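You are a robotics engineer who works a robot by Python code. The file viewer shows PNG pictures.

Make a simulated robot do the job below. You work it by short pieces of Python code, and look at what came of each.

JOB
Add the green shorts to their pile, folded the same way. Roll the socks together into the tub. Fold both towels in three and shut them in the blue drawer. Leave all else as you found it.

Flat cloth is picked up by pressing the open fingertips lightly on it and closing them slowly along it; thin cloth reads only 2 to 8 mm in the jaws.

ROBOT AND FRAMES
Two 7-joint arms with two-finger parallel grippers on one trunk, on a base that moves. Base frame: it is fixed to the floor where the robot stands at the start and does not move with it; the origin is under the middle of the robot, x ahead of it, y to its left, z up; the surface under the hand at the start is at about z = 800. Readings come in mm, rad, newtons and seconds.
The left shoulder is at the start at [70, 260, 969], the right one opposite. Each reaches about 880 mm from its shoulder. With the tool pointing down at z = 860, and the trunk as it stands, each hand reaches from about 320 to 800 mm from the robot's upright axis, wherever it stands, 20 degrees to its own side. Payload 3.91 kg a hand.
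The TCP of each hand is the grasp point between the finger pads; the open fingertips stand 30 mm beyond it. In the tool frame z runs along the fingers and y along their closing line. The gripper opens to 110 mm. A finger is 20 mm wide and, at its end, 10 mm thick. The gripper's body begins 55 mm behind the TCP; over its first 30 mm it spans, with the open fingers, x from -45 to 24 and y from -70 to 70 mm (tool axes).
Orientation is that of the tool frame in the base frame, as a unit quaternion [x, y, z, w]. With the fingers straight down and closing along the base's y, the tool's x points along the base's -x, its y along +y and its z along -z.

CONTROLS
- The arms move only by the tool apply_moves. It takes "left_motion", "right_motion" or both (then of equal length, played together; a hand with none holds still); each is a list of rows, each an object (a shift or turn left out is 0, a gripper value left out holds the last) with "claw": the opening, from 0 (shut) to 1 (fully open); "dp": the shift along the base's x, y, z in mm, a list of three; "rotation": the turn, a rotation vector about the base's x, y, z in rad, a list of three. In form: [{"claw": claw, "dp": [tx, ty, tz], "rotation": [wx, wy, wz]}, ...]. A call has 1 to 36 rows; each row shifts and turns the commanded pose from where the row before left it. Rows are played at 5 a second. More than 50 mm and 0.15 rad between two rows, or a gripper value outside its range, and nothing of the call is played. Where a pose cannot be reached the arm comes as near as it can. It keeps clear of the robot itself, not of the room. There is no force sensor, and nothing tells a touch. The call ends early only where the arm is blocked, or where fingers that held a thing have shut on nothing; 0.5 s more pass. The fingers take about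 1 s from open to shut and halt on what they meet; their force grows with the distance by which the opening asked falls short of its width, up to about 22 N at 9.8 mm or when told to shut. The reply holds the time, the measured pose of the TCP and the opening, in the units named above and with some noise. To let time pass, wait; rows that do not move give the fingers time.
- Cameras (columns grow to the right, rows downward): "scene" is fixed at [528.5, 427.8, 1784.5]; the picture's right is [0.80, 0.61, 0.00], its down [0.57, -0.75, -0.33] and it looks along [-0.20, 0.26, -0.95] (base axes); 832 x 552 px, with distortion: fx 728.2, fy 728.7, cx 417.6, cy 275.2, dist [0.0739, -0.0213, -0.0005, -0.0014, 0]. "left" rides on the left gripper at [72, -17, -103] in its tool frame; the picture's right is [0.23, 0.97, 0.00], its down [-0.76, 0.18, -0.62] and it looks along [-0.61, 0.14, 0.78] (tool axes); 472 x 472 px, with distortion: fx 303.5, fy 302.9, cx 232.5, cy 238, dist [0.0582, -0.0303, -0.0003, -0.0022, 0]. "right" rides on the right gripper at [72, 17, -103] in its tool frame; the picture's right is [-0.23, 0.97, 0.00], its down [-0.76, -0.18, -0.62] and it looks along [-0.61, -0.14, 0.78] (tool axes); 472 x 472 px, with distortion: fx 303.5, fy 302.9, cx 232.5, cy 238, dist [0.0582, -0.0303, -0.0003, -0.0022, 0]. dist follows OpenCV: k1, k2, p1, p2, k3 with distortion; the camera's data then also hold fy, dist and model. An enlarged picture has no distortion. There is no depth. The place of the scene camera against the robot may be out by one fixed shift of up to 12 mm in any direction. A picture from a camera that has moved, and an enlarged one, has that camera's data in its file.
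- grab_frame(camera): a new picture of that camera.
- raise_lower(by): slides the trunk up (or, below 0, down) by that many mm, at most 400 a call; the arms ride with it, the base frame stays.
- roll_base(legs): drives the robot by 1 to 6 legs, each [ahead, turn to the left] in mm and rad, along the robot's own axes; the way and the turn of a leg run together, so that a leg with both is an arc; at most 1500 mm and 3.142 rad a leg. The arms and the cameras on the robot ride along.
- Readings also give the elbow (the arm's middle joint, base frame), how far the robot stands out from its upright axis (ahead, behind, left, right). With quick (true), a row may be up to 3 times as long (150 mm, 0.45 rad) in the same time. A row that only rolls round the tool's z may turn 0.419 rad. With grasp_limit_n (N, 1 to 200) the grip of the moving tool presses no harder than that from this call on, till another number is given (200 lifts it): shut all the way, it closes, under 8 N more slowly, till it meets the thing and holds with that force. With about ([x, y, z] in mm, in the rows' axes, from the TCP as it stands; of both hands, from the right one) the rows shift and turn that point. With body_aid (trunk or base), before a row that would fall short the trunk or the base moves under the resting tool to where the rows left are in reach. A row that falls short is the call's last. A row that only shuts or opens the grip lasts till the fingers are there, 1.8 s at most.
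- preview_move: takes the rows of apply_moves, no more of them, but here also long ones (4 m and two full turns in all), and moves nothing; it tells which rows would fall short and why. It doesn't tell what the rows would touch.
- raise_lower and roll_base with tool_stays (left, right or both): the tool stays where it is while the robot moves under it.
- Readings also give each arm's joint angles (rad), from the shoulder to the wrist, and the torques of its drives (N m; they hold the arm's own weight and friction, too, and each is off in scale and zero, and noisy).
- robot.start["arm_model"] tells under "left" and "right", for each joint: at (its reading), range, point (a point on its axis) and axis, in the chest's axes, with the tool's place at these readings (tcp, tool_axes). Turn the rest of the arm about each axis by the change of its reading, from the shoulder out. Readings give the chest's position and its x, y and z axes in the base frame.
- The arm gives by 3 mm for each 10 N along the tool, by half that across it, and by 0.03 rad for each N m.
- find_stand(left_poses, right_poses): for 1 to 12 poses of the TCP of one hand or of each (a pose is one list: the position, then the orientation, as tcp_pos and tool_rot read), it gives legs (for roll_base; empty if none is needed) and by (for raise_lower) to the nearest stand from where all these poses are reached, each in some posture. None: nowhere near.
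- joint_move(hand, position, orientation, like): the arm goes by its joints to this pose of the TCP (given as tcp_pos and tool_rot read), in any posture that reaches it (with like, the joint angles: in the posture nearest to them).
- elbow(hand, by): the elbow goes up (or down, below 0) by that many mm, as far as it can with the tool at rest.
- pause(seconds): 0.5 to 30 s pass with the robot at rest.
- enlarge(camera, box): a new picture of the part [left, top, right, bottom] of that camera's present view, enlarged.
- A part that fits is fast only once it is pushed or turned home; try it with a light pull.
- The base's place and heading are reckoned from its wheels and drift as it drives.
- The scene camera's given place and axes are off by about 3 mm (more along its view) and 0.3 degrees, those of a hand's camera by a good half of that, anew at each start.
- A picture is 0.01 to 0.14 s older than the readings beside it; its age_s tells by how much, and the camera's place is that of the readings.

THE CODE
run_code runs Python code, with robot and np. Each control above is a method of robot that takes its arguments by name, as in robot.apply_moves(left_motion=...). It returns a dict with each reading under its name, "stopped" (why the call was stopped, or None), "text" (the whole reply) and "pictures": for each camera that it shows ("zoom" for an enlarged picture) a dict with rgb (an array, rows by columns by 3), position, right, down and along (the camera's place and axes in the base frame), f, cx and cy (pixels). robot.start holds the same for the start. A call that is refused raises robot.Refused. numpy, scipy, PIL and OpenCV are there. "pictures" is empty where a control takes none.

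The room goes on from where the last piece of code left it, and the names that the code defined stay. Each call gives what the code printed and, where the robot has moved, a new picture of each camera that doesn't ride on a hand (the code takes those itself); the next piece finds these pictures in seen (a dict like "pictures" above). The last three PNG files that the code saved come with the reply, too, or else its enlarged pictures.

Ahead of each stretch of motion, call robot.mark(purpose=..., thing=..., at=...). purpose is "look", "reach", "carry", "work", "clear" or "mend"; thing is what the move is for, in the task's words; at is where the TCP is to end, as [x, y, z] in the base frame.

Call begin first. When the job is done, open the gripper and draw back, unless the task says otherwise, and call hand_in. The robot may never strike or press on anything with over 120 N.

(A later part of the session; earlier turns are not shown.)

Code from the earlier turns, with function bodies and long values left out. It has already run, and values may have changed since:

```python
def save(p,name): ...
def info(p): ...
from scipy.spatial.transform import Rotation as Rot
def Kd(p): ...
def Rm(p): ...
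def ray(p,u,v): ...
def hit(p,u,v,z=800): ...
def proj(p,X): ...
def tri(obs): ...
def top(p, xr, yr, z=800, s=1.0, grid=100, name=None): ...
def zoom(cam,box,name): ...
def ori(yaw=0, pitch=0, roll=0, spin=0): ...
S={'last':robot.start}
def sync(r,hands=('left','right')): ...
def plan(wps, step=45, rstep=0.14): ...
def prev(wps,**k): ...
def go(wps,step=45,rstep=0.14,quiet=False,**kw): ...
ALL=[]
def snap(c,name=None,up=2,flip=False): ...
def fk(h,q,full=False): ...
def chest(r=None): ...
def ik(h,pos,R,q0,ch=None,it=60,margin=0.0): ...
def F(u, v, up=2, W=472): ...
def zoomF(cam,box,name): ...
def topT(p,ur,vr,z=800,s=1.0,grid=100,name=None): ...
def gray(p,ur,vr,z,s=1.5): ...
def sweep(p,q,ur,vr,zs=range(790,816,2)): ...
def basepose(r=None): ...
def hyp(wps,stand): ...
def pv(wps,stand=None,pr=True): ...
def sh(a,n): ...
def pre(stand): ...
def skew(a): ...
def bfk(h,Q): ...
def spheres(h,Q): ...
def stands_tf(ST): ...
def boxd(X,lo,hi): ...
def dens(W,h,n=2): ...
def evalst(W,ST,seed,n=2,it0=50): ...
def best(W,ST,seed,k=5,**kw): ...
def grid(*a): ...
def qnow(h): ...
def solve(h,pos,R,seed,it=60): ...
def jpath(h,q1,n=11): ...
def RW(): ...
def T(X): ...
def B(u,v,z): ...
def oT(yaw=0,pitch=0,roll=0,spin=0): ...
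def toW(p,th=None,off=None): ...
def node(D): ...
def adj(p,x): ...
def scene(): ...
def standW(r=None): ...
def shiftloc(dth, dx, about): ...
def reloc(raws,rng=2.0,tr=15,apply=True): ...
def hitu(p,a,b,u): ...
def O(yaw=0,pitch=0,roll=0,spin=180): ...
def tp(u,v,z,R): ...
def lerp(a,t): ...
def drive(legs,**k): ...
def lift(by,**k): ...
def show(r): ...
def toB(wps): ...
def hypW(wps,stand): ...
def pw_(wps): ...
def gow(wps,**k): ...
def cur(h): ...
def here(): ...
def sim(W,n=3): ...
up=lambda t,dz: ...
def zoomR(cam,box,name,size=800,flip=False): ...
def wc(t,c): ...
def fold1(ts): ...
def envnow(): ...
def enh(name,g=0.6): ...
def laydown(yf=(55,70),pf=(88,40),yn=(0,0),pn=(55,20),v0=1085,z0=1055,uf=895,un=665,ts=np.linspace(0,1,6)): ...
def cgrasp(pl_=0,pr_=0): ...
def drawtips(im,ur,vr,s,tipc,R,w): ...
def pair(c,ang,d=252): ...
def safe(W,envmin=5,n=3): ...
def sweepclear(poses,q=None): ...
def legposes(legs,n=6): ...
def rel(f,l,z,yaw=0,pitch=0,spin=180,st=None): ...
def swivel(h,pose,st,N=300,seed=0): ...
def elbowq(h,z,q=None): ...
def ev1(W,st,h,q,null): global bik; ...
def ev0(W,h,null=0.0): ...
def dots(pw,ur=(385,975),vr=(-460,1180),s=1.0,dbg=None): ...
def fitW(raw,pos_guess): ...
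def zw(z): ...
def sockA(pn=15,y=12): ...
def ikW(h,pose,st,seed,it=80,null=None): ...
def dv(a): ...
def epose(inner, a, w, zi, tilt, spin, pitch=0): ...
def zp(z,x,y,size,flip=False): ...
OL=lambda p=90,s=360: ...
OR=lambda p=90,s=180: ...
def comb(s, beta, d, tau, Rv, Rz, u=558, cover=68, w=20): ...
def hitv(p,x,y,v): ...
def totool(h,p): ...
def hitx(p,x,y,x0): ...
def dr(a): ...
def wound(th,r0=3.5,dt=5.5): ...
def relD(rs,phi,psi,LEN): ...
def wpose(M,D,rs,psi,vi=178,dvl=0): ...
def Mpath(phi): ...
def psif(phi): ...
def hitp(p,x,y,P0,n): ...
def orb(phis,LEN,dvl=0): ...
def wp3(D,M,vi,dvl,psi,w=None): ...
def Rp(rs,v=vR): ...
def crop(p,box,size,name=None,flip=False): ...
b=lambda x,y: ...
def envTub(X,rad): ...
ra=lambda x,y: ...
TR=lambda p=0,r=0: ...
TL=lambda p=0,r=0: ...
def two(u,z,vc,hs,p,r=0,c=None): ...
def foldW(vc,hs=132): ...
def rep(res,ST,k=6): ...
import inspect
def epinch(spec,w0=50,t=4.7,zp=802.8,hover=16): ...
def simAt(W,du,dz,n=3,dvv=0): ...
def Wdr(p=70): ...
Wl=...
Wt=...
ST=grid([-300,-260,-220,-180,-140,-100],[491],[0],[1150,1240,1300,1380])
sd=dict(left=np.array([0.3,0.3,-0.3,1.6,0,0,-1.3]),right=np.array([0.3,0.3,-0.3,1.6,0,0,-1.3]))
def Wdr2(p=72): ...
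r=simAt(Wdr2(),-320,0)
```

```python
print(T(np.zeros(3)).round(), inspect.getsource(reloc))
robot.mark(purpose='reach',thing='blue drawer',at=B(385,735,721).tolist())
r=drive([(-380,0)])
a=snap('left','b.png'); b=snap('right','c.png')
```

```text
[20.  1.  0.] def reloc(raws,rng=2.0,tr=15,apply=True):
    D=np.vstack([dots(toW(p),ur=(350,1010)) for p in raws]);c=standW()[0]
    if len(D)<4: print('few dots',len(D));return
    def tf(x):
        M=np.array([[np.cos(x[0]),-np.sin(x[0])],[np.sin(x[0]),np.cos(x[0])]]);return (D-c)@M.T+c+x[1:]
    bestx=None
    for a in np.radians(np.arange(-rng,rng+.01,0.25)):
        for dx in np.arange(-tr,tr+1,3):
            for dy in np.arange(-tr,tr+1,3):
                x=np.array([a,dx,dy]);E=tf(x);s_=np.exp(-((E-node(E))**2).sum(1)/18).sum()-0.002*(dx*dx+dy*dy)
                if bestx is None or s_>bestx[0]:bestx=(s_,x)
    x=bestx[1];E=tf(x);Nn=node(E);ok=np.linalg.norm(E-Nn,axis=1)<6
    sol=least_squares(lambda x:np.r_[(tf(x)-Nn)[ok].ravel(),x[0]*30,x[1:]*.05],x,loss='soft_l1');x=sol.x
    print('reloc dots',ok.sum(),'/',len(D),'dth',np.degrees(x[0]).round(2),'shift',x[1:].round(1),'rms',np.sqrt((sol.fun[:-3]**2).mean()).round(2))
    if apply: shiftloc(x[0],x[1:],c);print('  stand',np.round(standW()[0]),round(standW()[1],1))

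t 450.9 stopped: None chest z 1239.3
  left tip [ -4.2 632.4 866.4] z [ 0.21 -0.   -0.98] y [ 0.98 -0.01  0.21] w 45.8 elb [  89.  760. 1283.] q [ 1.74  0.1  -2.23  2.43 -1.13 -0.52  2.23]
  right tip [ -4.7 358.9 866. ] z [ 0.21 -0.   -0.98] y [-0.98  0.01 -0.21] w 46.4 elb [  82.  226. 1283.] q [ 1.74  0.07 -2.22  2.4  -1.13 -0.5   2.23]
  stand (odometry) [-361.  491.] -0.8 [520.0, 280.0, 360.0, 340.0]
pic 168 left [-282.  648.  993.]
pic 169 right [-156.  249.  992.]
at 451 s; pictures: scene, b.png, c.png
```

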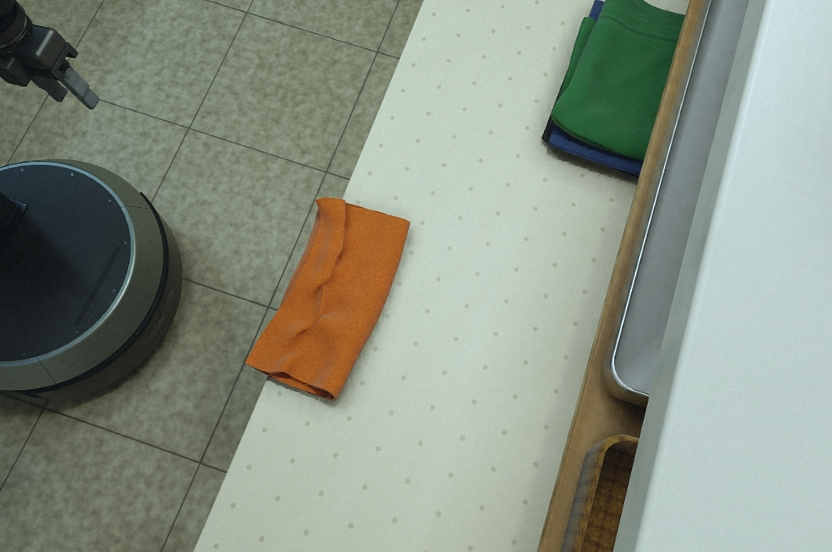

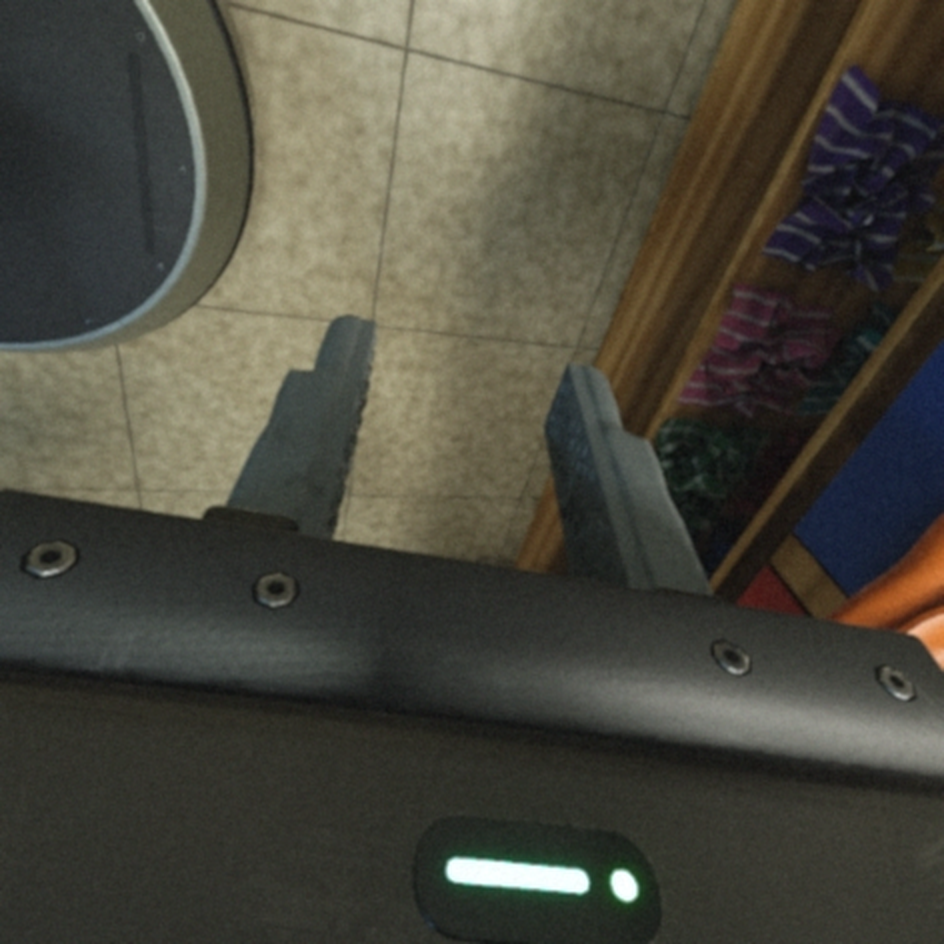

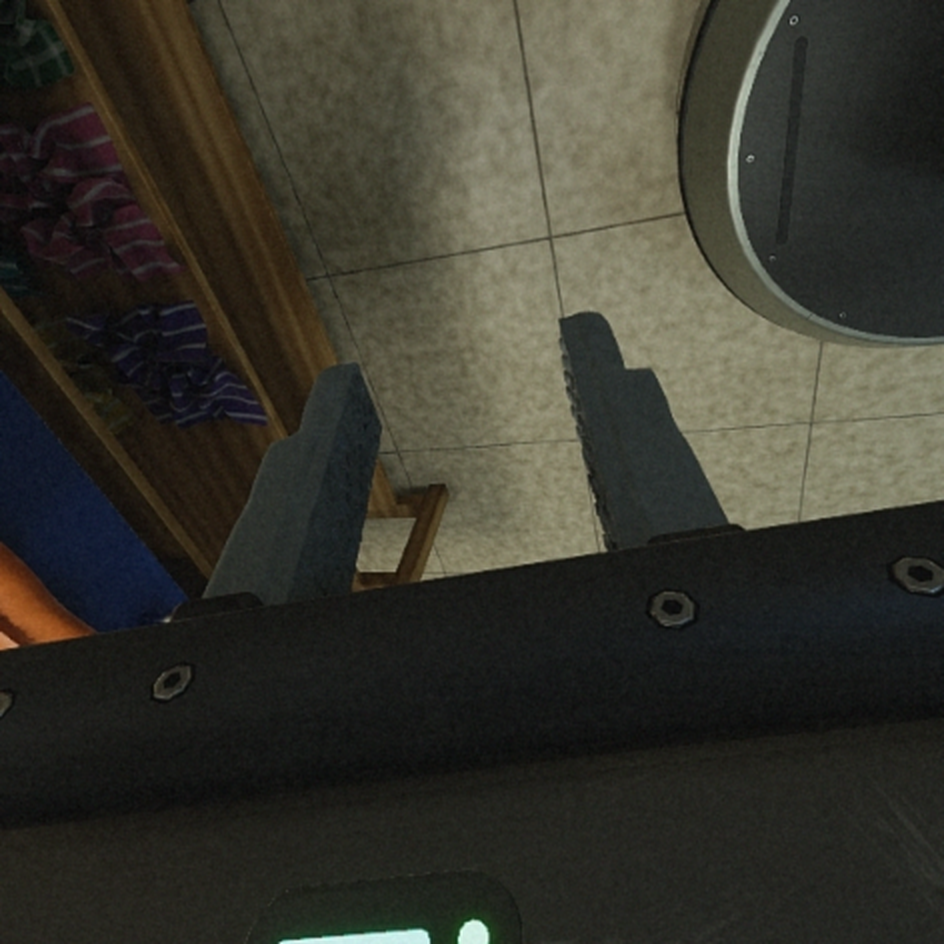

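```python
W1=[dict(left=tp(190,720,790,TL(58))+(.42,))];W2=[dict(left=tp(310,738,742,TL(73))+(.40,))]
if safe(W1+W2+[dict(left=tp(400,738,716,TL(73)))]):
    gow(W1); a=snap('left','a.png'); gow(W2); b=snap('left','b.png')
```

```text
arms [111.0, 206.0, 207.0, 303.0]
left err [0.0, 25.0, 119.0, 0.0] env [395.0, 266.0, 171.0, 54.0] min [54.] q end [ 0.92  0.27 -2.16  0.66  0.53 -0.59  0.33]
None left hand would fall short: row 1 (row 1: joint 3 at its end (1 is at the shoulder); short by 35.0 mm and 0.122 rad; another posture of the arm reaches the last pose; with body_aid the robot looks for a place from which the rows are in reach)
at 451 s; pictures: scene
```

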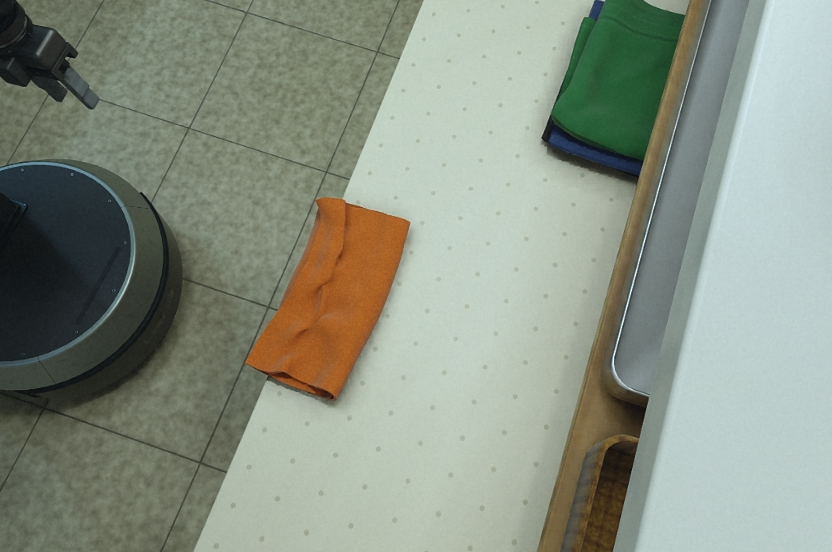

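```python
G=[dict(left=tp(310,738,742,TL(73))),dict(left=tp(400,738,716,TL(73)))]
for nm,Wx in dict(a=[dict(left=tp(230,735,800,TL(30)))],b=[dict(left=tp(230,780,800,TL(40)))],c=[dict(left=tp(260,720,850,TL(45)))],d=[],e=[dict(left=tp(200,735,740,TL(25)))]).items():
    print(nm);pw_(Wx+G)
```

```text
a
None every row is in reach
b
None every row is in reach
c
None every row is in reach
d
None every row is in reach
e
None every row is in reach
at 451 s; pictures: scene
```

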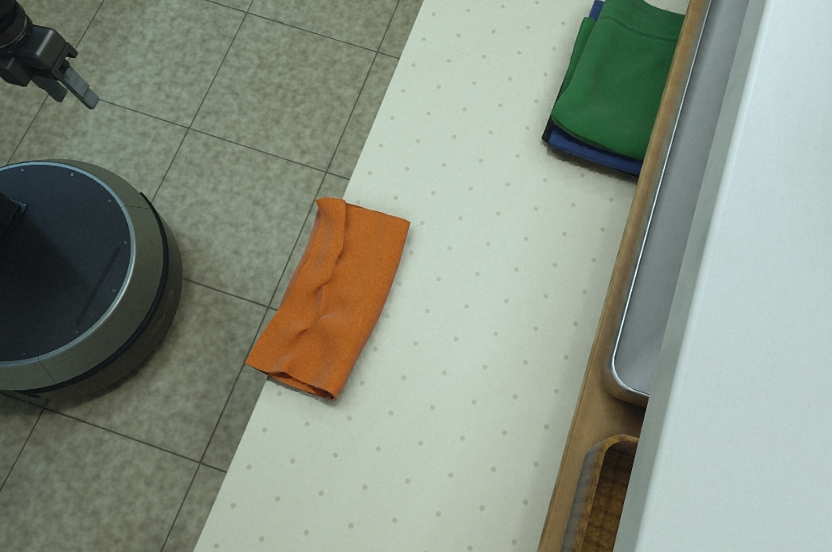

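```python
def pvr(W,step=45,rstep=0.14):
    rows,_=plan(toB(W),step,rstep)
    t=robot.preview_move(**{h+'_motion':v[:36] for h,v in rows.items()})['text'];print(len(next(iter(rows.values()))),'rows:',t[:500]);return 'every row' in t
W1=[dict(left=tp(235,730,800,TL(45))+(.42,))];W2=[dict(left=tp(315,738,742,TL(73))+(.40,))]
if pvr(W1+W2+G[1:]):
    gow(W1); a=snap('left','a.png'); gow(W2); b=snap('left','b.png')
```

```text
12 rows: every row is in reach
t 452.7 stopped: None chest z 1239.5
  left tip [235.6 730.1 800.3] z [ 0.71  0.   -0.71] y [ 0.71 -0.    0.71] w 45.8 elb [  27.  950. 1164.] q [ 1.39  0.62 -2.18  1.85 -0.37 -1.    0.82]
  right tip [ -4.  358.4 865.5] z [ 0.21 -0.   -0.98] y [-0.98  0.01 -0.21] w 46.4 elb [  82.  226. 1283.] q [ 1.74  0.07 -2.22  2.4  -1.13 -0.5   2.23]
pic 170 left [-143.  795.  883.]
t 454.2 stopped: None chest z 1239.7
  left tip [315.6 738.1 742. ] z [ 0.96 -0.   -0.29] y [ 0.29 -0.    0.96] w 45.8 elb [  -2.  889. 1031.] q [ 1.    0.44 -2.32  1.21  0.85 -0.89  0.06]
  right tip [ -4.  358.8 865.6] z [ 0.21 -0.   -0.98] y [-0.98  0.01 -0.21] w 46.4 elb [  82.  226. 1283.] q [ 1.74  0.07 -2.22  2.4  -1.13 -0.5   2.23]
pic 171 left [-94. 820. 765.]
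at 454 s; pictures: scene, a.png, b.png
```

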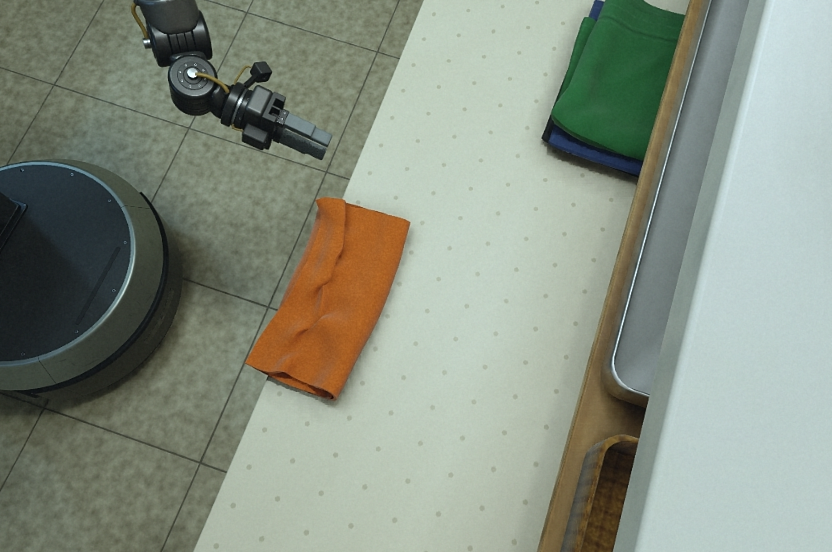

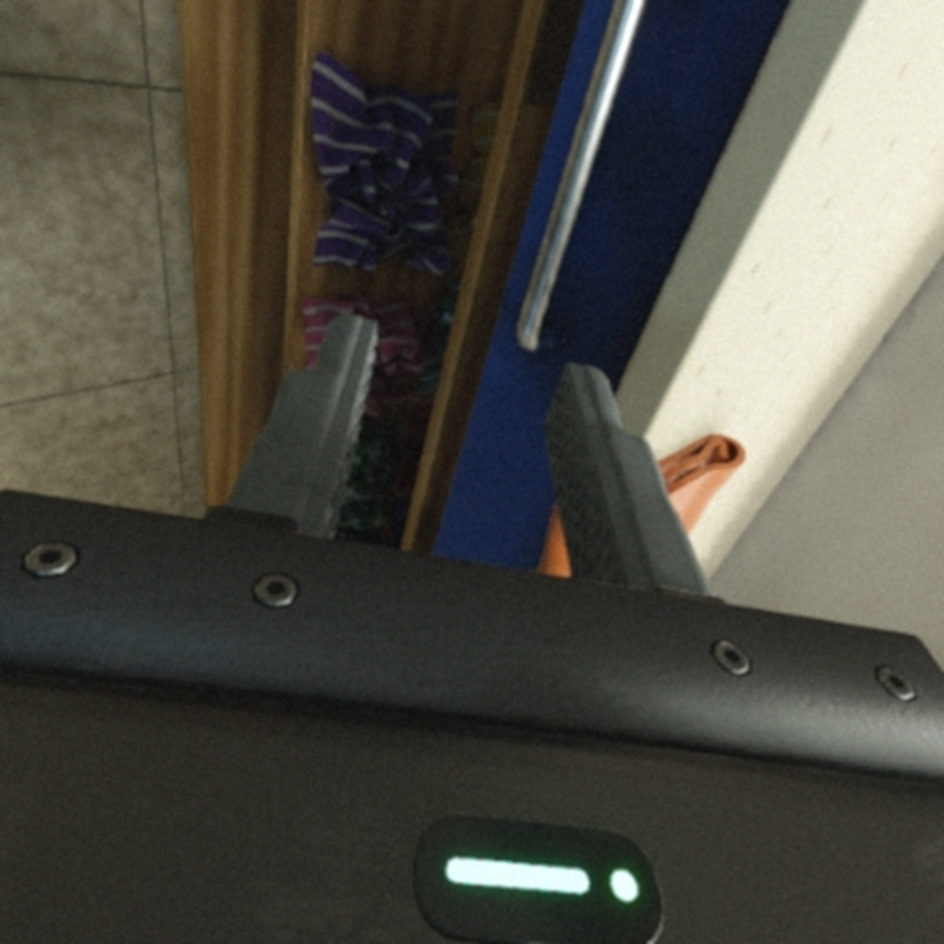

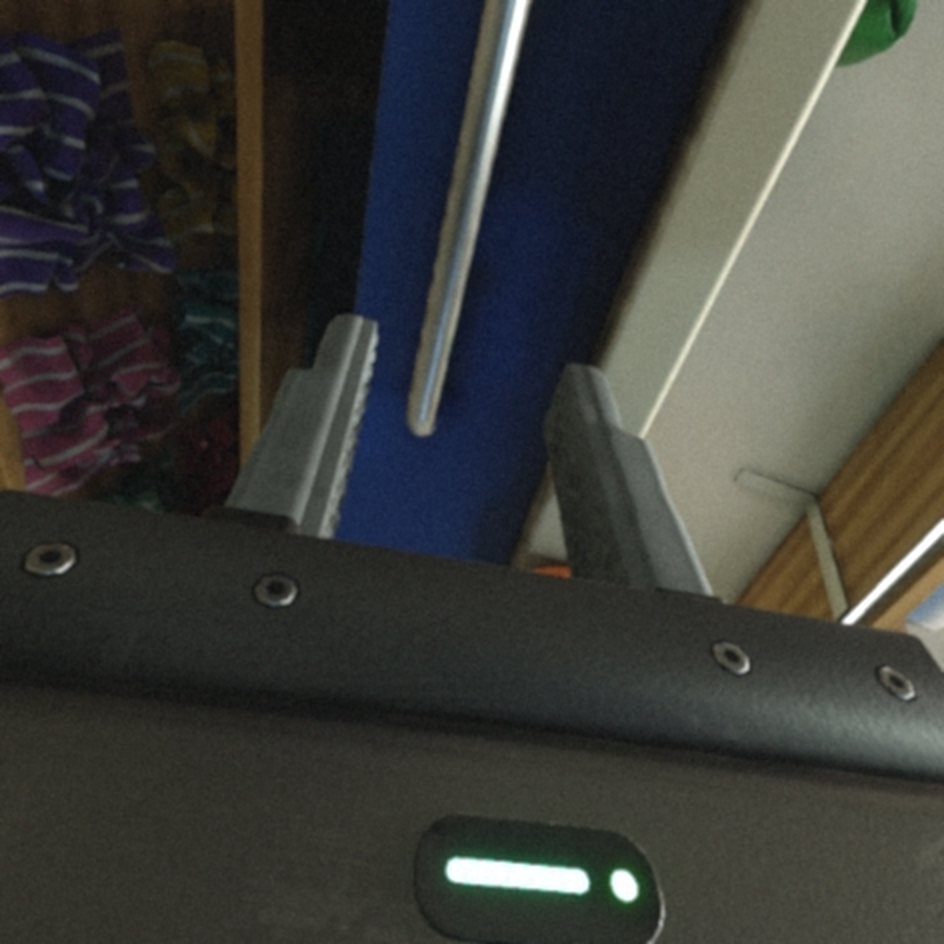

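```python
A=toW(ALL[170]);Bp=toW(ALL[171])
def line2(obs):
    Am=[];bm=[]
    for p,x,y in obs:
        r=ray(p,x/2,y/2);o=np.array(p['position']);n=np.array([-r[2],r[0]]);n/=np.linalg.norm(n);Am.append(n);bm.append(n@o[[0,2]])
    X=np.linalg.lstsq(np.array(Am),np.array(bm),rcond=None)[0];return X.round(1),(np.array(Am)@X-np.array(bm)).round(1)
print('bar',line2([(A,627,0),(A,574,170),(A,535,300),(Bp,506,0),(Bp,462,200),(Bp,427,380)]))
print('bar end',tri([(A,528/2,335/2),(Bp,421/2,420/2)]))
print('drawer bottom',line2([(A,585,0),(A,436,550),(Bp,390,0),(Bp,356,310)]))
print('table top edge',line2([(A,862,0),(A,643,430),(Bp,865,0),(Bp,643,432)]))
print('table low edge',line2([(A,790,0),(A,617,390),(Bp,742,0),(Bp,598,365)]))
print(A['position'],Bp['position'])
```

```text
bar (array([385.1, 715.5]), array([ 0.2,  0.3, -0.5, -0. ,  0.6, -0.5]))
bar end (array([389.23186372, 670.72995923, 716.01782706]), [0.2842980204962972, 0.2842980204966882])
drawer bottom (array([428.4, 666.3]), array([ 1.5, -1.5,  0.4, -0.3]))
table top edge (array([381.8, 798.5]), array([-0.4,  0.4, -0.4,  0.4]))
table low edge (array([390.7, 774. ]), array([ 0.2, -0.2,  0.8, -0.8]))
[129.85457095 801.73698567 882.7       ] [183.79942808 810.20648325 765.        ]
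at 454 s; pictures: none, as the robot has not moved
```

```python
def hb(ub,p,d=15,c=None):
    R=TL(p);z=R.as_matrix()[:,2];t=np.array([ub,736,715.5])+d*z
    return dict(left=tp(*t,R)+(() if c is None else (c,)))
Wg=[hb(345,73,c=.38),hb(385,73,c=.3),hb(385,73,c=0)]
Wp=[dict(hb(375,73),n=2),hb(135,66)]
if pvr(Wg+Wp+[hb(70,62)],step=30):
    robot.mark(purpose='reach',thing='blue drawer handle',at=B(*Wg[-1]['left'][0]).tolist())
    gow(Wg,step=25)
    if S['ok'] and S['last']['left_grip_width']>7:
        robot.mark(purpose='work',thing='blue drawer',at=B(*Wp[-1]['left'][0]).tolist())
        gow(Wp,step=22)
    snap('left','b.png'); s=scene(); top(s,(50,550),(250,1150),760,1.1,grid=50,name='a.png')
```

```text
18 rows: every row is in reach
t 456.2 stopped: None chest z 1239.3
  left tip [400.5 735.6 711.3] z [ 0.96 -0.   -0.29] y [0.29 0.   0.96] w 11.8 elb [-12. 815. 987.] q [ 0.87  0.25 -2.04  0.6   0.55 -0.52  0.23]
  right tip [ -3.8 358.7 865.5] z [ 0.21 -0.   -0.98] y [-0.98  0.01 -0.21] w 46.4 elb [  82.  226. 1283.] q [ 1.74  0.07 -2.22  2.4  -1.13 -0.5   2.23]
t 459.3 stopped: None chest z 1239.1
  left tip [149.4 735.4 710. ] z [ 0.91 -0.   -0.4 ] y [0.4  0.   0.91] w 11.8 elb [-113.  939.  959.] q [ 0.6   0.6  -2.    1.59  1.3  -0.79 -0.69]
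  right tip [ -4.  358.6 865.4] z [ 0.21 -0.   -0.98] y [-0.98  0.01 -0.21] w 46.4 elb [  82.  226. 1283.] q [ 1.74  0.07 -2.22  2.4  -1.13 -0.5   2.23]
pic 172 left [-248.  767.  748.]
at 459 s; pictures: scene, b.png, a.png
```

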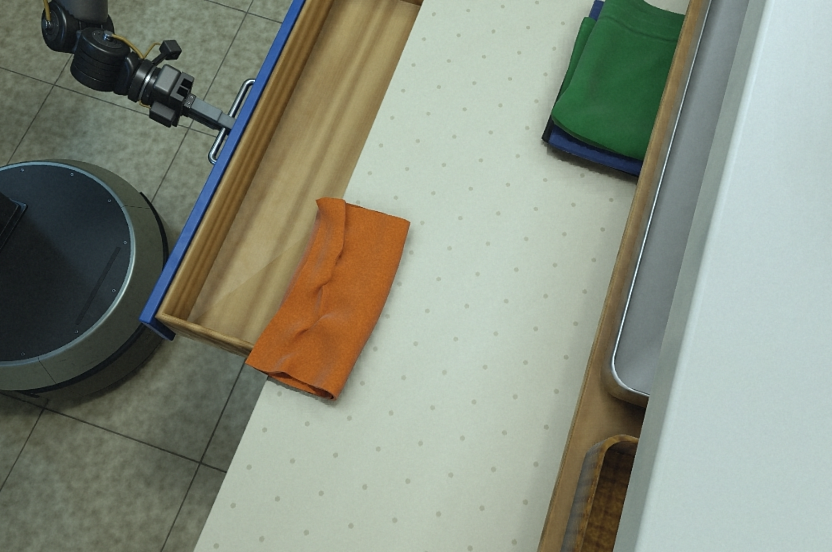

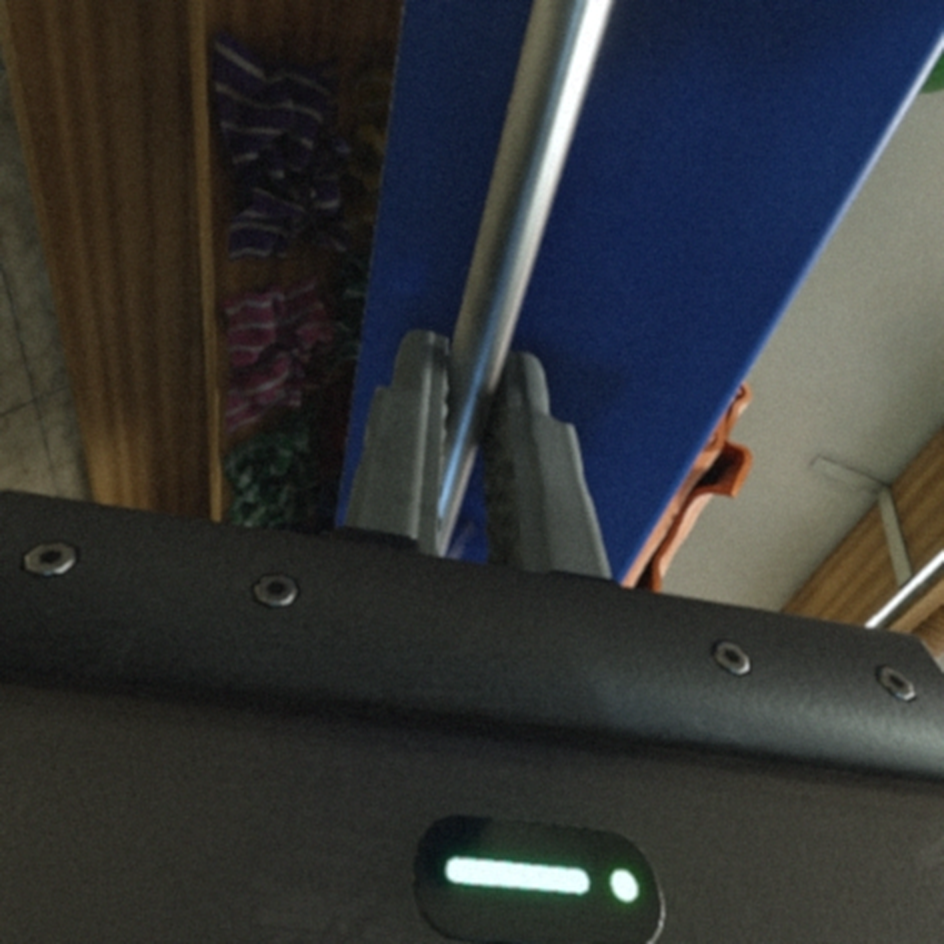

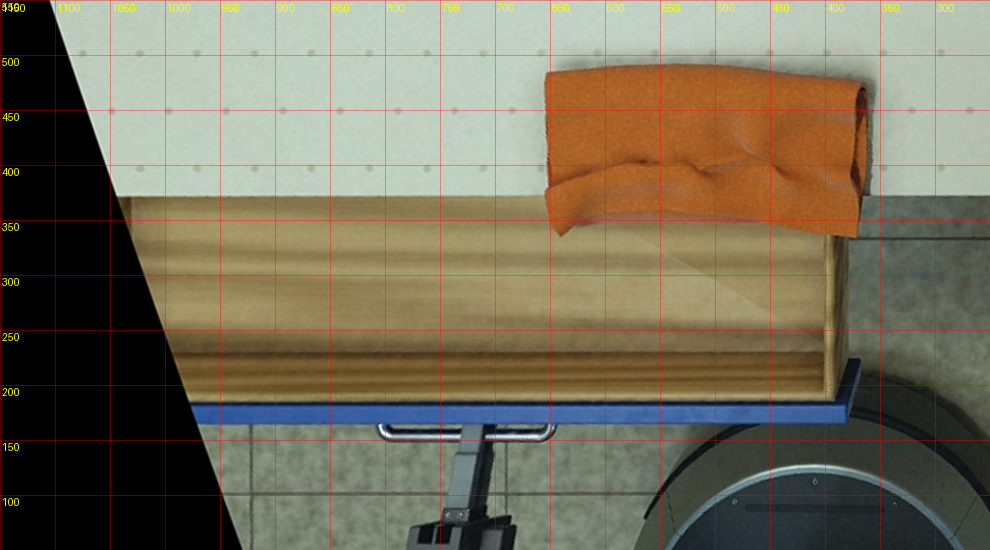

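```python
Wp=[hb(100,65)]
Wr=[dict(hb(100,65,d=10,c=.3),n=2),hb(100,65,d=-25,c=.42)]
Wa=[dict(left=tp(95,715,810,TL(55))+(.5,),right=tp(90,365,870,TR(25))+(.5,)),dict(left=tp(200,660,850,TL(55))+(.56,),right=tp(200,378,860,TR(40))+(.56,)),dict(left=tp(318,614,842,TL(60))+(.6,),right=tp(318,384,842,TR(60))+(.6,))]
Wc=[two(380,808,499,115,60),two(385,950,520,115,30),two(335,900,572,115,15),two(335,795,572,115,12),two(225,708,572,115,10)]
sim(Wp+Wr+Wa+Wc)
if pvr(Wp+Wr+Wa+Wc):
    robot.mark(purpose='work',thing='blue drawer',at=B(*Wp[-1]['left'][0]).tolist())
    gow(Wp,step=20)
    robot.mark(purpose='clear',thing='blue drawer handle',at=B(*Wr[-1]['left'][0]).tolist())
    gow(Wr,step=20,quiet=True)
    robot.mark(purpose='reach',thing='orange towel',at=B(*Wc[0]['left'][0]).tolist())
    if S['ok']: gow(Wa,step=40)
    snap('left','b.png'); snap('right','c.png')
```

```text
arms [303.0, 302.0, 301.0, 299.0, 254.0, 173.0, 114.0, 114.0, 114.0, 114.0, 109.0, 114.0]
left err [0.0, 0.0, 0.0, 0.0, 0.0, 0.0, 0.0, 0.0, 0.0, 0.0, 0.0, 0.0] env [297.0, 331.0, 335.0, 367.0, 349.0, 267.0, 168.0, 98.0, 221.0, 199.0, 95.0, 122.0] min [85.] q end [ 0.38 -0.02 -0.1   1.37 -0.17 -1.58 -1.28]
right err [0.0, 0.0, 0.0, 0.0, 0.0, 0.0, 0.0, 0.0, 0.0, 0.0, 1.0, 0.0] env [395.0, 395.0, 395.0, 395.0, 335.0, 259.0, 168.0, 98.0, 221.0, 199.0, 95.0, 122.0] min [85.] q end [ 1.25 -0.09 -1.97  0.91 -1.   -0.18  1.03]
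28 rows: every row is in reach
t 460.2 stopped: None chest z 1239.5
  left tip [114.1 735.3 709.6] z [ 0.9  -0.   -0.43] y [0.43 0.   0.9 ] w 11.8 elb [-150.  948.  945.] q [ 0.46  0.62 -1.87  1.68  1.33 -0.73 -0.84]
  right tip [ -3.8 358.5 865.5] z [ 0.21 -0.   -0.98] y [-0.98  0.01 -0.21] w 46.4 elb [  82.  226. 1283.] q [ 1.74  0.07 -2.22  2.4  -1.13 -0.5   2.23]
t 464.5 stopped: None chest z 1239.2
  left tip [318.1 614.2 842.7] z [ 0.87  0.   -0.5 ] y [0.5  0.   0.87] w 65.7 elb [-104.  802.  911.] q [ 0.46  0.2  -0.85  1.58  0.59 -0.96 -1.24]
  right tip [318.6 383.9 842. ] z [ 0.87 -0.   -0.5 ] y [-0.5  -0.   -0.87] w 65.5 elb [  77.  189. 1181.] q [ 1.47  0.16 -2.29  1.54 -0.45 -1.09  1.13]
pic 173 left [-46. 705. 895.]
pic 174 right [ 70. 348. 894.]
at 464 s; pictures: scene, b.png, c.png
```

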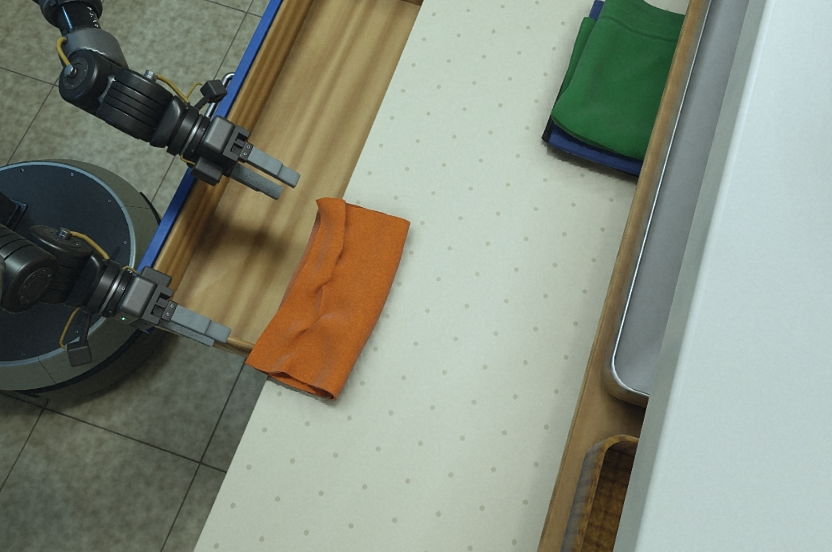

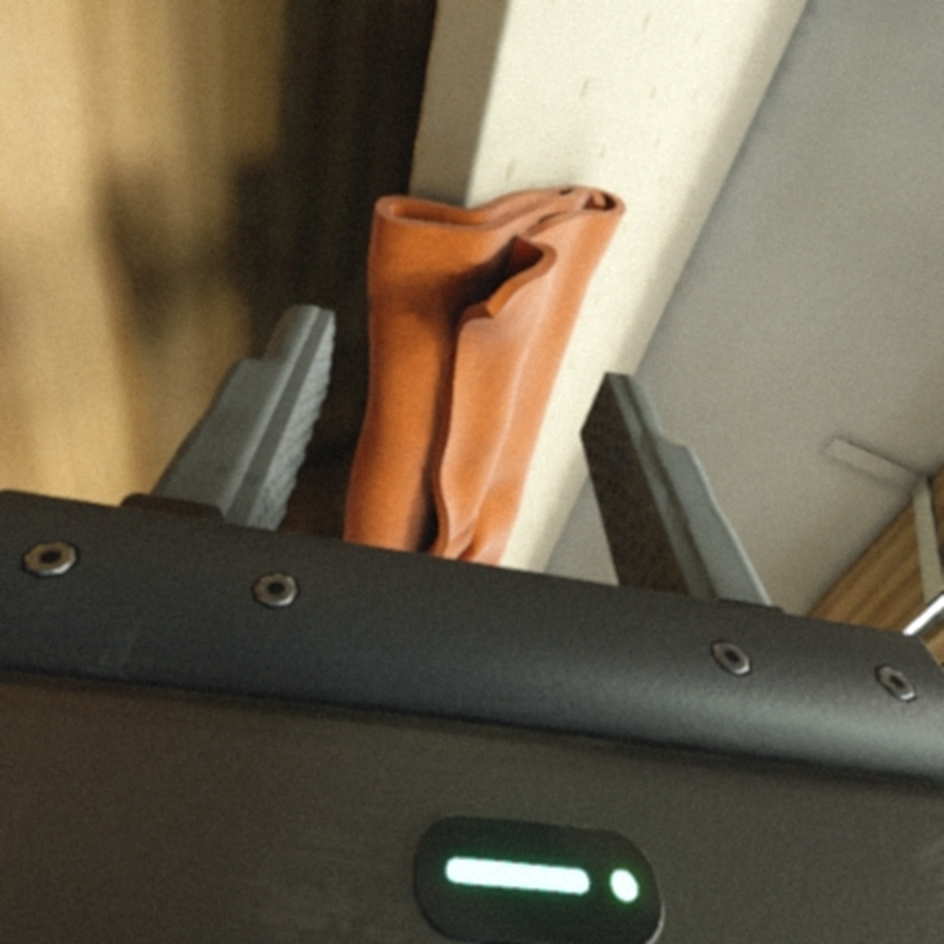

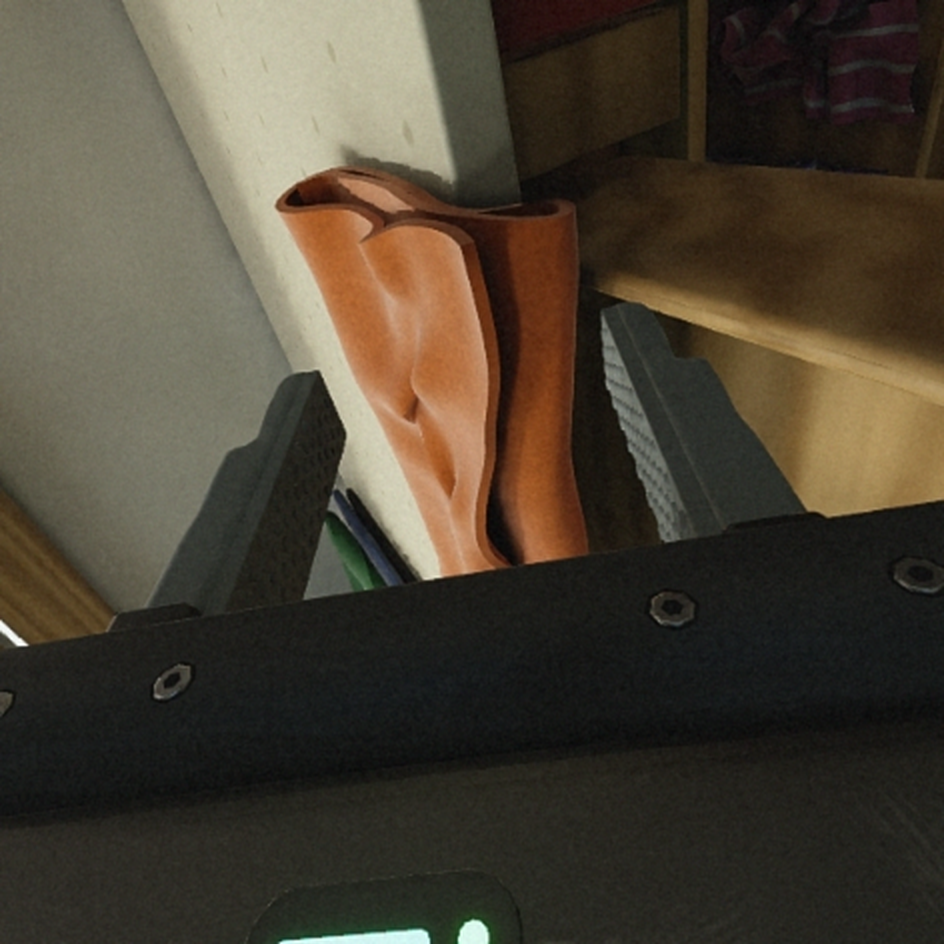

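```python
L=toW(ALL[173]);R_=toW(ALL[174]);L0=toW(ALL[166]);R0=toW(ALL[167]);s=scene()
print('L fold',tri([(L,378/2,208/2),(L0,366/2,246/2)]))
print('L hem',tri([(L,490/2,314/2),(L0,388/2,355/2)]))
print('L peak',tri([(L,555/2,255/2),(L0,512/2,316/2)]))
print('R fold',tri([(R_,573/2,208/2),(R0,582/2,277/2)]))
print('R hem',tri([(R_,472/2,243/2),(s,247,362)]))
print('R peak',tri([(R_,375/2,232/2),(R0,398/2,362/2)]))
print('table edge',line2([(L,509,0),(L,468,200),(A,862,0),(A,643,430)]), line2([(R_,421,0),(R_,457,200),(A,862,0),(A,643,430)]))
for v in (614,600): 
    for x,y in((370,260),(369,330),(460,330),(452,400)): print(v,hitv(L,x/2,y/2,v).round())
for v in (384,):
    for x,y in((579,270),(577,330),(490,300),(497,350)): print(v,hitv(R_,x/2,y/2,v).round())
```

```text
L fold (array([355.36309848, 629.25385274, 786.35983134]), [0.818567458557797, 0.8185674585578786])
L hem (array([360.27871754, 612.17939923, 828.07247679]), [0.46187261490072745, 0.461872614900557])
L peak (array([394.70388592, 627.84596052, 830.35689316]), [2.160301170298306, 2.160301170298405])
R fold (array([351.2065561 , 369.16198377, 781.19477664]), [0.6990388776154379, 0.6990388776153579])
R hem (array([353.77266755, 366.77299685, 814.64070171]), [0.1829313578497673, 0.18293135784959685])
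R peak (array([408.99081111, 370.79781383, 823.74693334]), [1.290205546657873, 1.290205546657898])
table edge (array([398.4, 792.9]), array([ 0.4, -0.4, -0.4,  0.4])) (array([400.3, 792.3]), array([ 1.2, -1.3, -0.4,  0.5]))
614 [356. 614. 786.]
614 [317. 614. 814.]
614 [339. 614. 829.]
614 [306. 614. 847.]
600 [387. 600. 764.]
600 [341. 600. 799.]
600 [367. 600. 816.]
600 [327. 600. 837.]
384 [345. 384. 786.]
384 [314. 384. 810.]
384 [352. 384. 814.]
384 [323. 384. 829.]
at 464 s; pictures: none, as the robot has not moved
```

```python
print('edge',hit(L,509/2,0,800).round(),hit(L,470/2,190/2,800).round(),hit(R_,421/2,0,800).round(),hit(R_,455/2,190/2,800).round())
z=zoomR('scene',[110,270,290,390],'a.png',1080); zW=zw(z)
z2=zoomR('right',[270,60,472,230],'b.png',1010)
for zz in (745,750,755,760,765): print(zz,hit(R_,700/2,322/2,zz).round(),hit(R_,900/2,380/2,zz).round(),hit(R_,700/2,333/2,zz).round(),'| scene',hit(s,232,343,zz).round(),hit(s,232,349,zz).round())
```

```text
edge [383. 685. 800.] [385. 637. 800.] [382. 313. 800.] [387. 361. 800.]
745 [336. 417. 745.] [270. 414. 745.] [336. 421. 745.] | scene [302. 394. 745.] [305. 386. 745.]
750 [332. 413. 750.] [268. 411. 750.] [331. 417. 750.] | scene [303. 394. 750.] [307. 385. 750.]
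755 [327. 410. 755.] [265. 407. 755.] [327. 413. 755.] | scene [305. 393. 755.] [308. 385. 755.]
760 [322. 406. 760.] [263. 404. 760.] [322. 410. 760.] | scene [306. 392. 760.] [310. 384. 760.]
765 [317. 402. 765.] [260. 400. 765.] [317. 406. 765.] | scene [308. 391. 765.] [312. 383. 765.]
at 464 s; pictures: a.png, b.png
```

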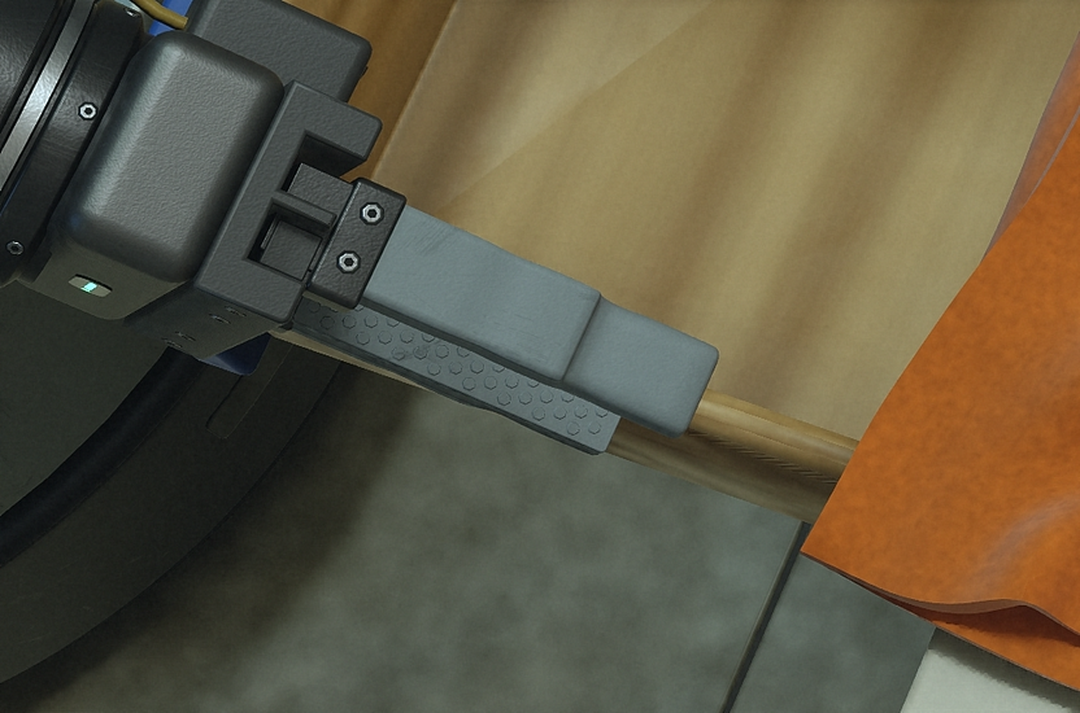

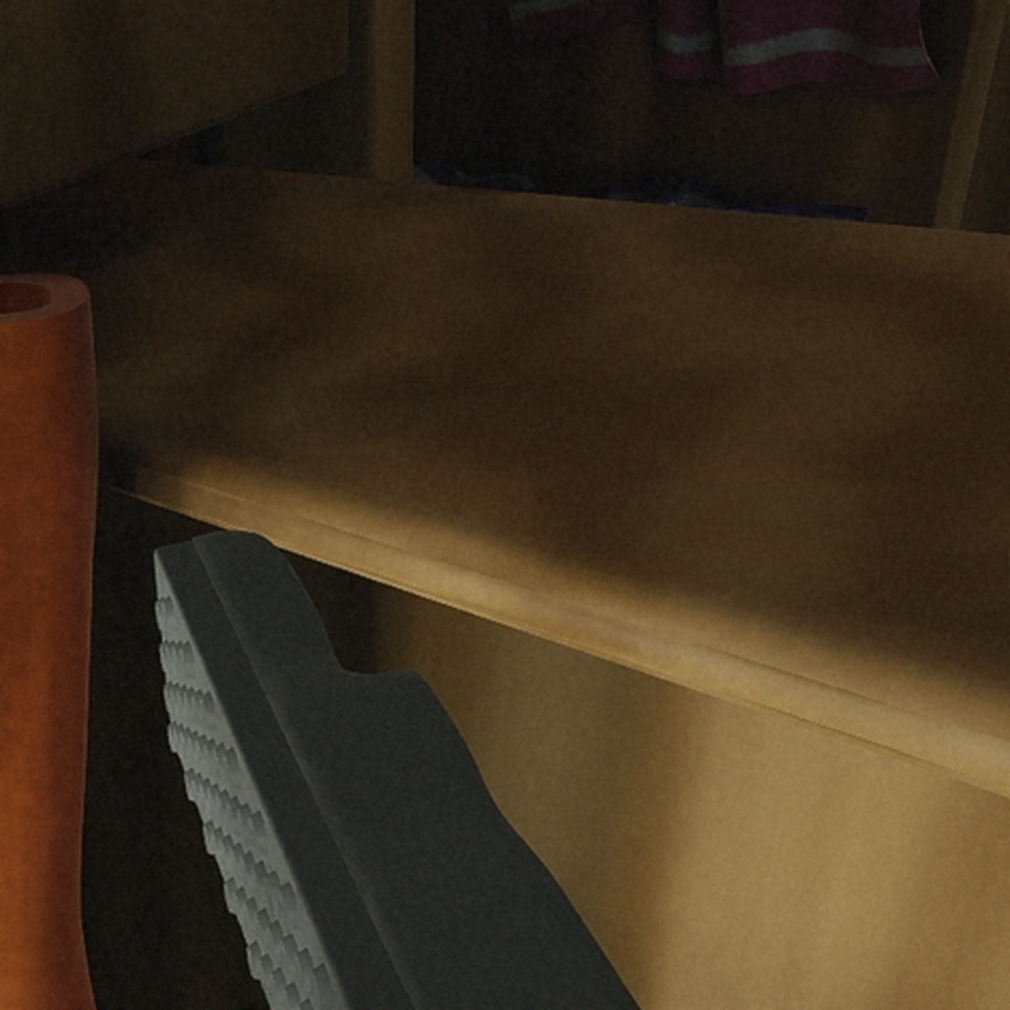

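```python
vl,vr=601,379
def cl(ul,zl,wl,ur,zr,wr,p=60,**k): return dict(left=tp(ul,vl,zl,TL(p))+(wl/110,),right=tp(ur,vr,zr,TR(p))+(wr/110,),**k)
W=[cl(345,820,72,342,814,67),cl(383,801.5,72,378.5,795.5,67),cl(386,809,24,385,807.5,24,n=4),cl(386,811,0,386,811,0,n=2)]
if pvr(W,step=20):
    gow(W[:2],step=20); snap('left','a.png')
    if S['ok']: gow(W[2:],step=20)
    snap('left','b.png'); snap('right','c.png')
```

```text
Traceback (most recent call last):
  File "code197", line 2, in cl
    def cl(ul,zl,wl,ur,zr,wr,p=60,**k): return dict(left=tp(ul,vl,zl,TL(p))+(wl/110,),right=tp(ur,vr,zr,TR(p))+(wr/110,),**k)
                                                                     ~~^^^
  File "code156", line 3, in <lambda>
    TL=lambda p=0,r=0:O(0,p,r,270)
                      ~^^^^^^^^^^^
  File "code21", line 3, in O
    def O(yaw=0,pitch=0,roll=0,spin=180): return ori(yaw,pitch,roll,spin)
                                                 ~~~^^^^^^^^^^^^^^^^^^^^^
  File "code4", line 6, in ori
    return Rot.from_euler('z',yaw,degrees=True)*Rot.from_euler('y',-pitch,degrees=True)*Rot.from_euler('x',roll,degrees=True)*Rot.from_euler('z',spin,degrees=True)*R0
           ~~~~~~~~~~~~~~~~~~~~~~~~~~~~~~~~~~~~~~~~~~~~~~~~~~~~~~~~~~~~~~~~~~~~~~~~~~~~~~~~~~~~~~~~~~~~~~~~~~~~~~~~~~~~~~~~~~~~~~~~~~~~~~~~~~~~~~~~~~~~~~~~~~~~~~~~^~~
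TypeError: Argument 'other' has incorrect type (expected scipy.spatial.transform._rotation.Rotation, got dict)
at 464 s; pictures: none, as the robot has not moved
```

```python
R0=Rot.from_quat([0,1,0,0])
print((cur('left')[1]*TL(60).inv()).magnitude(),(cur('right')[1]*TR(60).inv()).magnitude())
import types,dis
used=set()
def names(c):
    for i in dis.get_instructions(c):
        if i.opname=='LOAD_GLOBAL': yield i.argval
    for k in c.co_consts:
        if isinstance(k,types.CodeType): yield from names(k)
for n,f in list(globals().items()):
    if isinstance(f,types.FunctionType) and f.__code__.co_filename.startswith('code'):
        for g in names(f.__code__):
            if g in globals() and not callable(globals()[g]) and not isinstance(globals()[g],types.ModuleType): used.add((g,n))
d={}
for g,n in used: d.setdefault(g,[]).append(n)
print(d)
```

```text
5.551115123125783e-17 5.551115123125783e-17
{'robot': ['snap', 'zoomF', 'lift', 'pvr', 'zoomR', 'drive', 'prev', 'scene', 'go', 'pv', 'zoom'], 'MD': ['bfk', 'evalst', 'bik', 'swivel', 'rep', 'elbowq', '_b'], 'CORN': ['wound'], 'MC': ['Rp'], 'crotch': ['sh'], 'MT': ['evalst', 'ikW'], 'S': ['totool', 'show', 'chest', 'qnow', 'go', 'basepose'], 'LOC': ['toW', 'standW', 'T', 'shiftloc', 'B', 'RW'], 'ALL': ['snap'], 'AM': ['fk', 'ik'], 'CMD': ['sync', 'go', 'plan', 'cur'], 'TH': ['hyp'], 'Wt': ['Wdr2'], 'Z': ['topT', 'hyp'], 'V': ['topT'], 'vr': ['cl'], 'seedR': ['swivel'], 'RS': ['wp3', 'orb'], 'SC': ['scene', 'zw'], 'R0': ['ori'], 'aa': ['sh'], 'vl': ['cl'], 'Pa': ['ra'], 'U': ['topT'], 'nn': ['sh']}
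at 464 s; pictures: none, as the robot has not moved
```

```python
W=[cl(345,820,72,342,814,67),cl(383,801.5,72,378.5,795.5,67),cl(386,809,24,385,807.5,24,n=4),cl(386,811,0,386,811,0,n=2)]
if pvr(W,step=20):
    gow(W[:2],step=20); snap('left','a.png')
    if S['ok']: gow(W[2:],step=20)
    snap('left','b.png'); snap('right','c.png')
```

```text
11 rows: every row is in reach
t 465.9 stopped: None chest z 1238.4
  left tip [383.7 600.9 801.6] z [ 0.87  0.   -0.5 ] y [0.5  0.   0.87] w 71.8 elb [-69. 759. 929.] q [ 0.56  0.08 -0.77  1.19  0.4  -0.75 -1.1 ]
  right tip [379.  378.8 795. ] z [ 0.87  0.   -0.5 ] y [-0.5  -0.   -0.87] w 65.5 elb [  64.  194. 1122.] q [ 1.31  0.15 -2.23  1.19 -0.17 -0.89  0.78]
pic 175 left [ 21. 712. 854.]
t 468.1 stopped: None chest z 1238.4
  left tip [386.7 601.  811.4] z [ 0.87  0.   -0.5 ] y [0.5  0.   0.87] w 10.9 elb [-66. 760. 931.] q [ 0.57  0.09 -0.77  1.21  0.39 -0.77 -1.11]
  right tip [387.  379.2 811. ] z [ 0.87 -0.   -0.5 ] y [-0.5   0.   -0.87] w 10.7 elb [  66.  192. 1130.] q [ 1.33  0.16 -2.19  1.2  -0.21 -0.88  0.77]
pic 176 left [ 24. 714. 863.]
pic 177 right [136. 365. 862.]
at 468 s; pictures: scene, a.png, b.png, c.png
```

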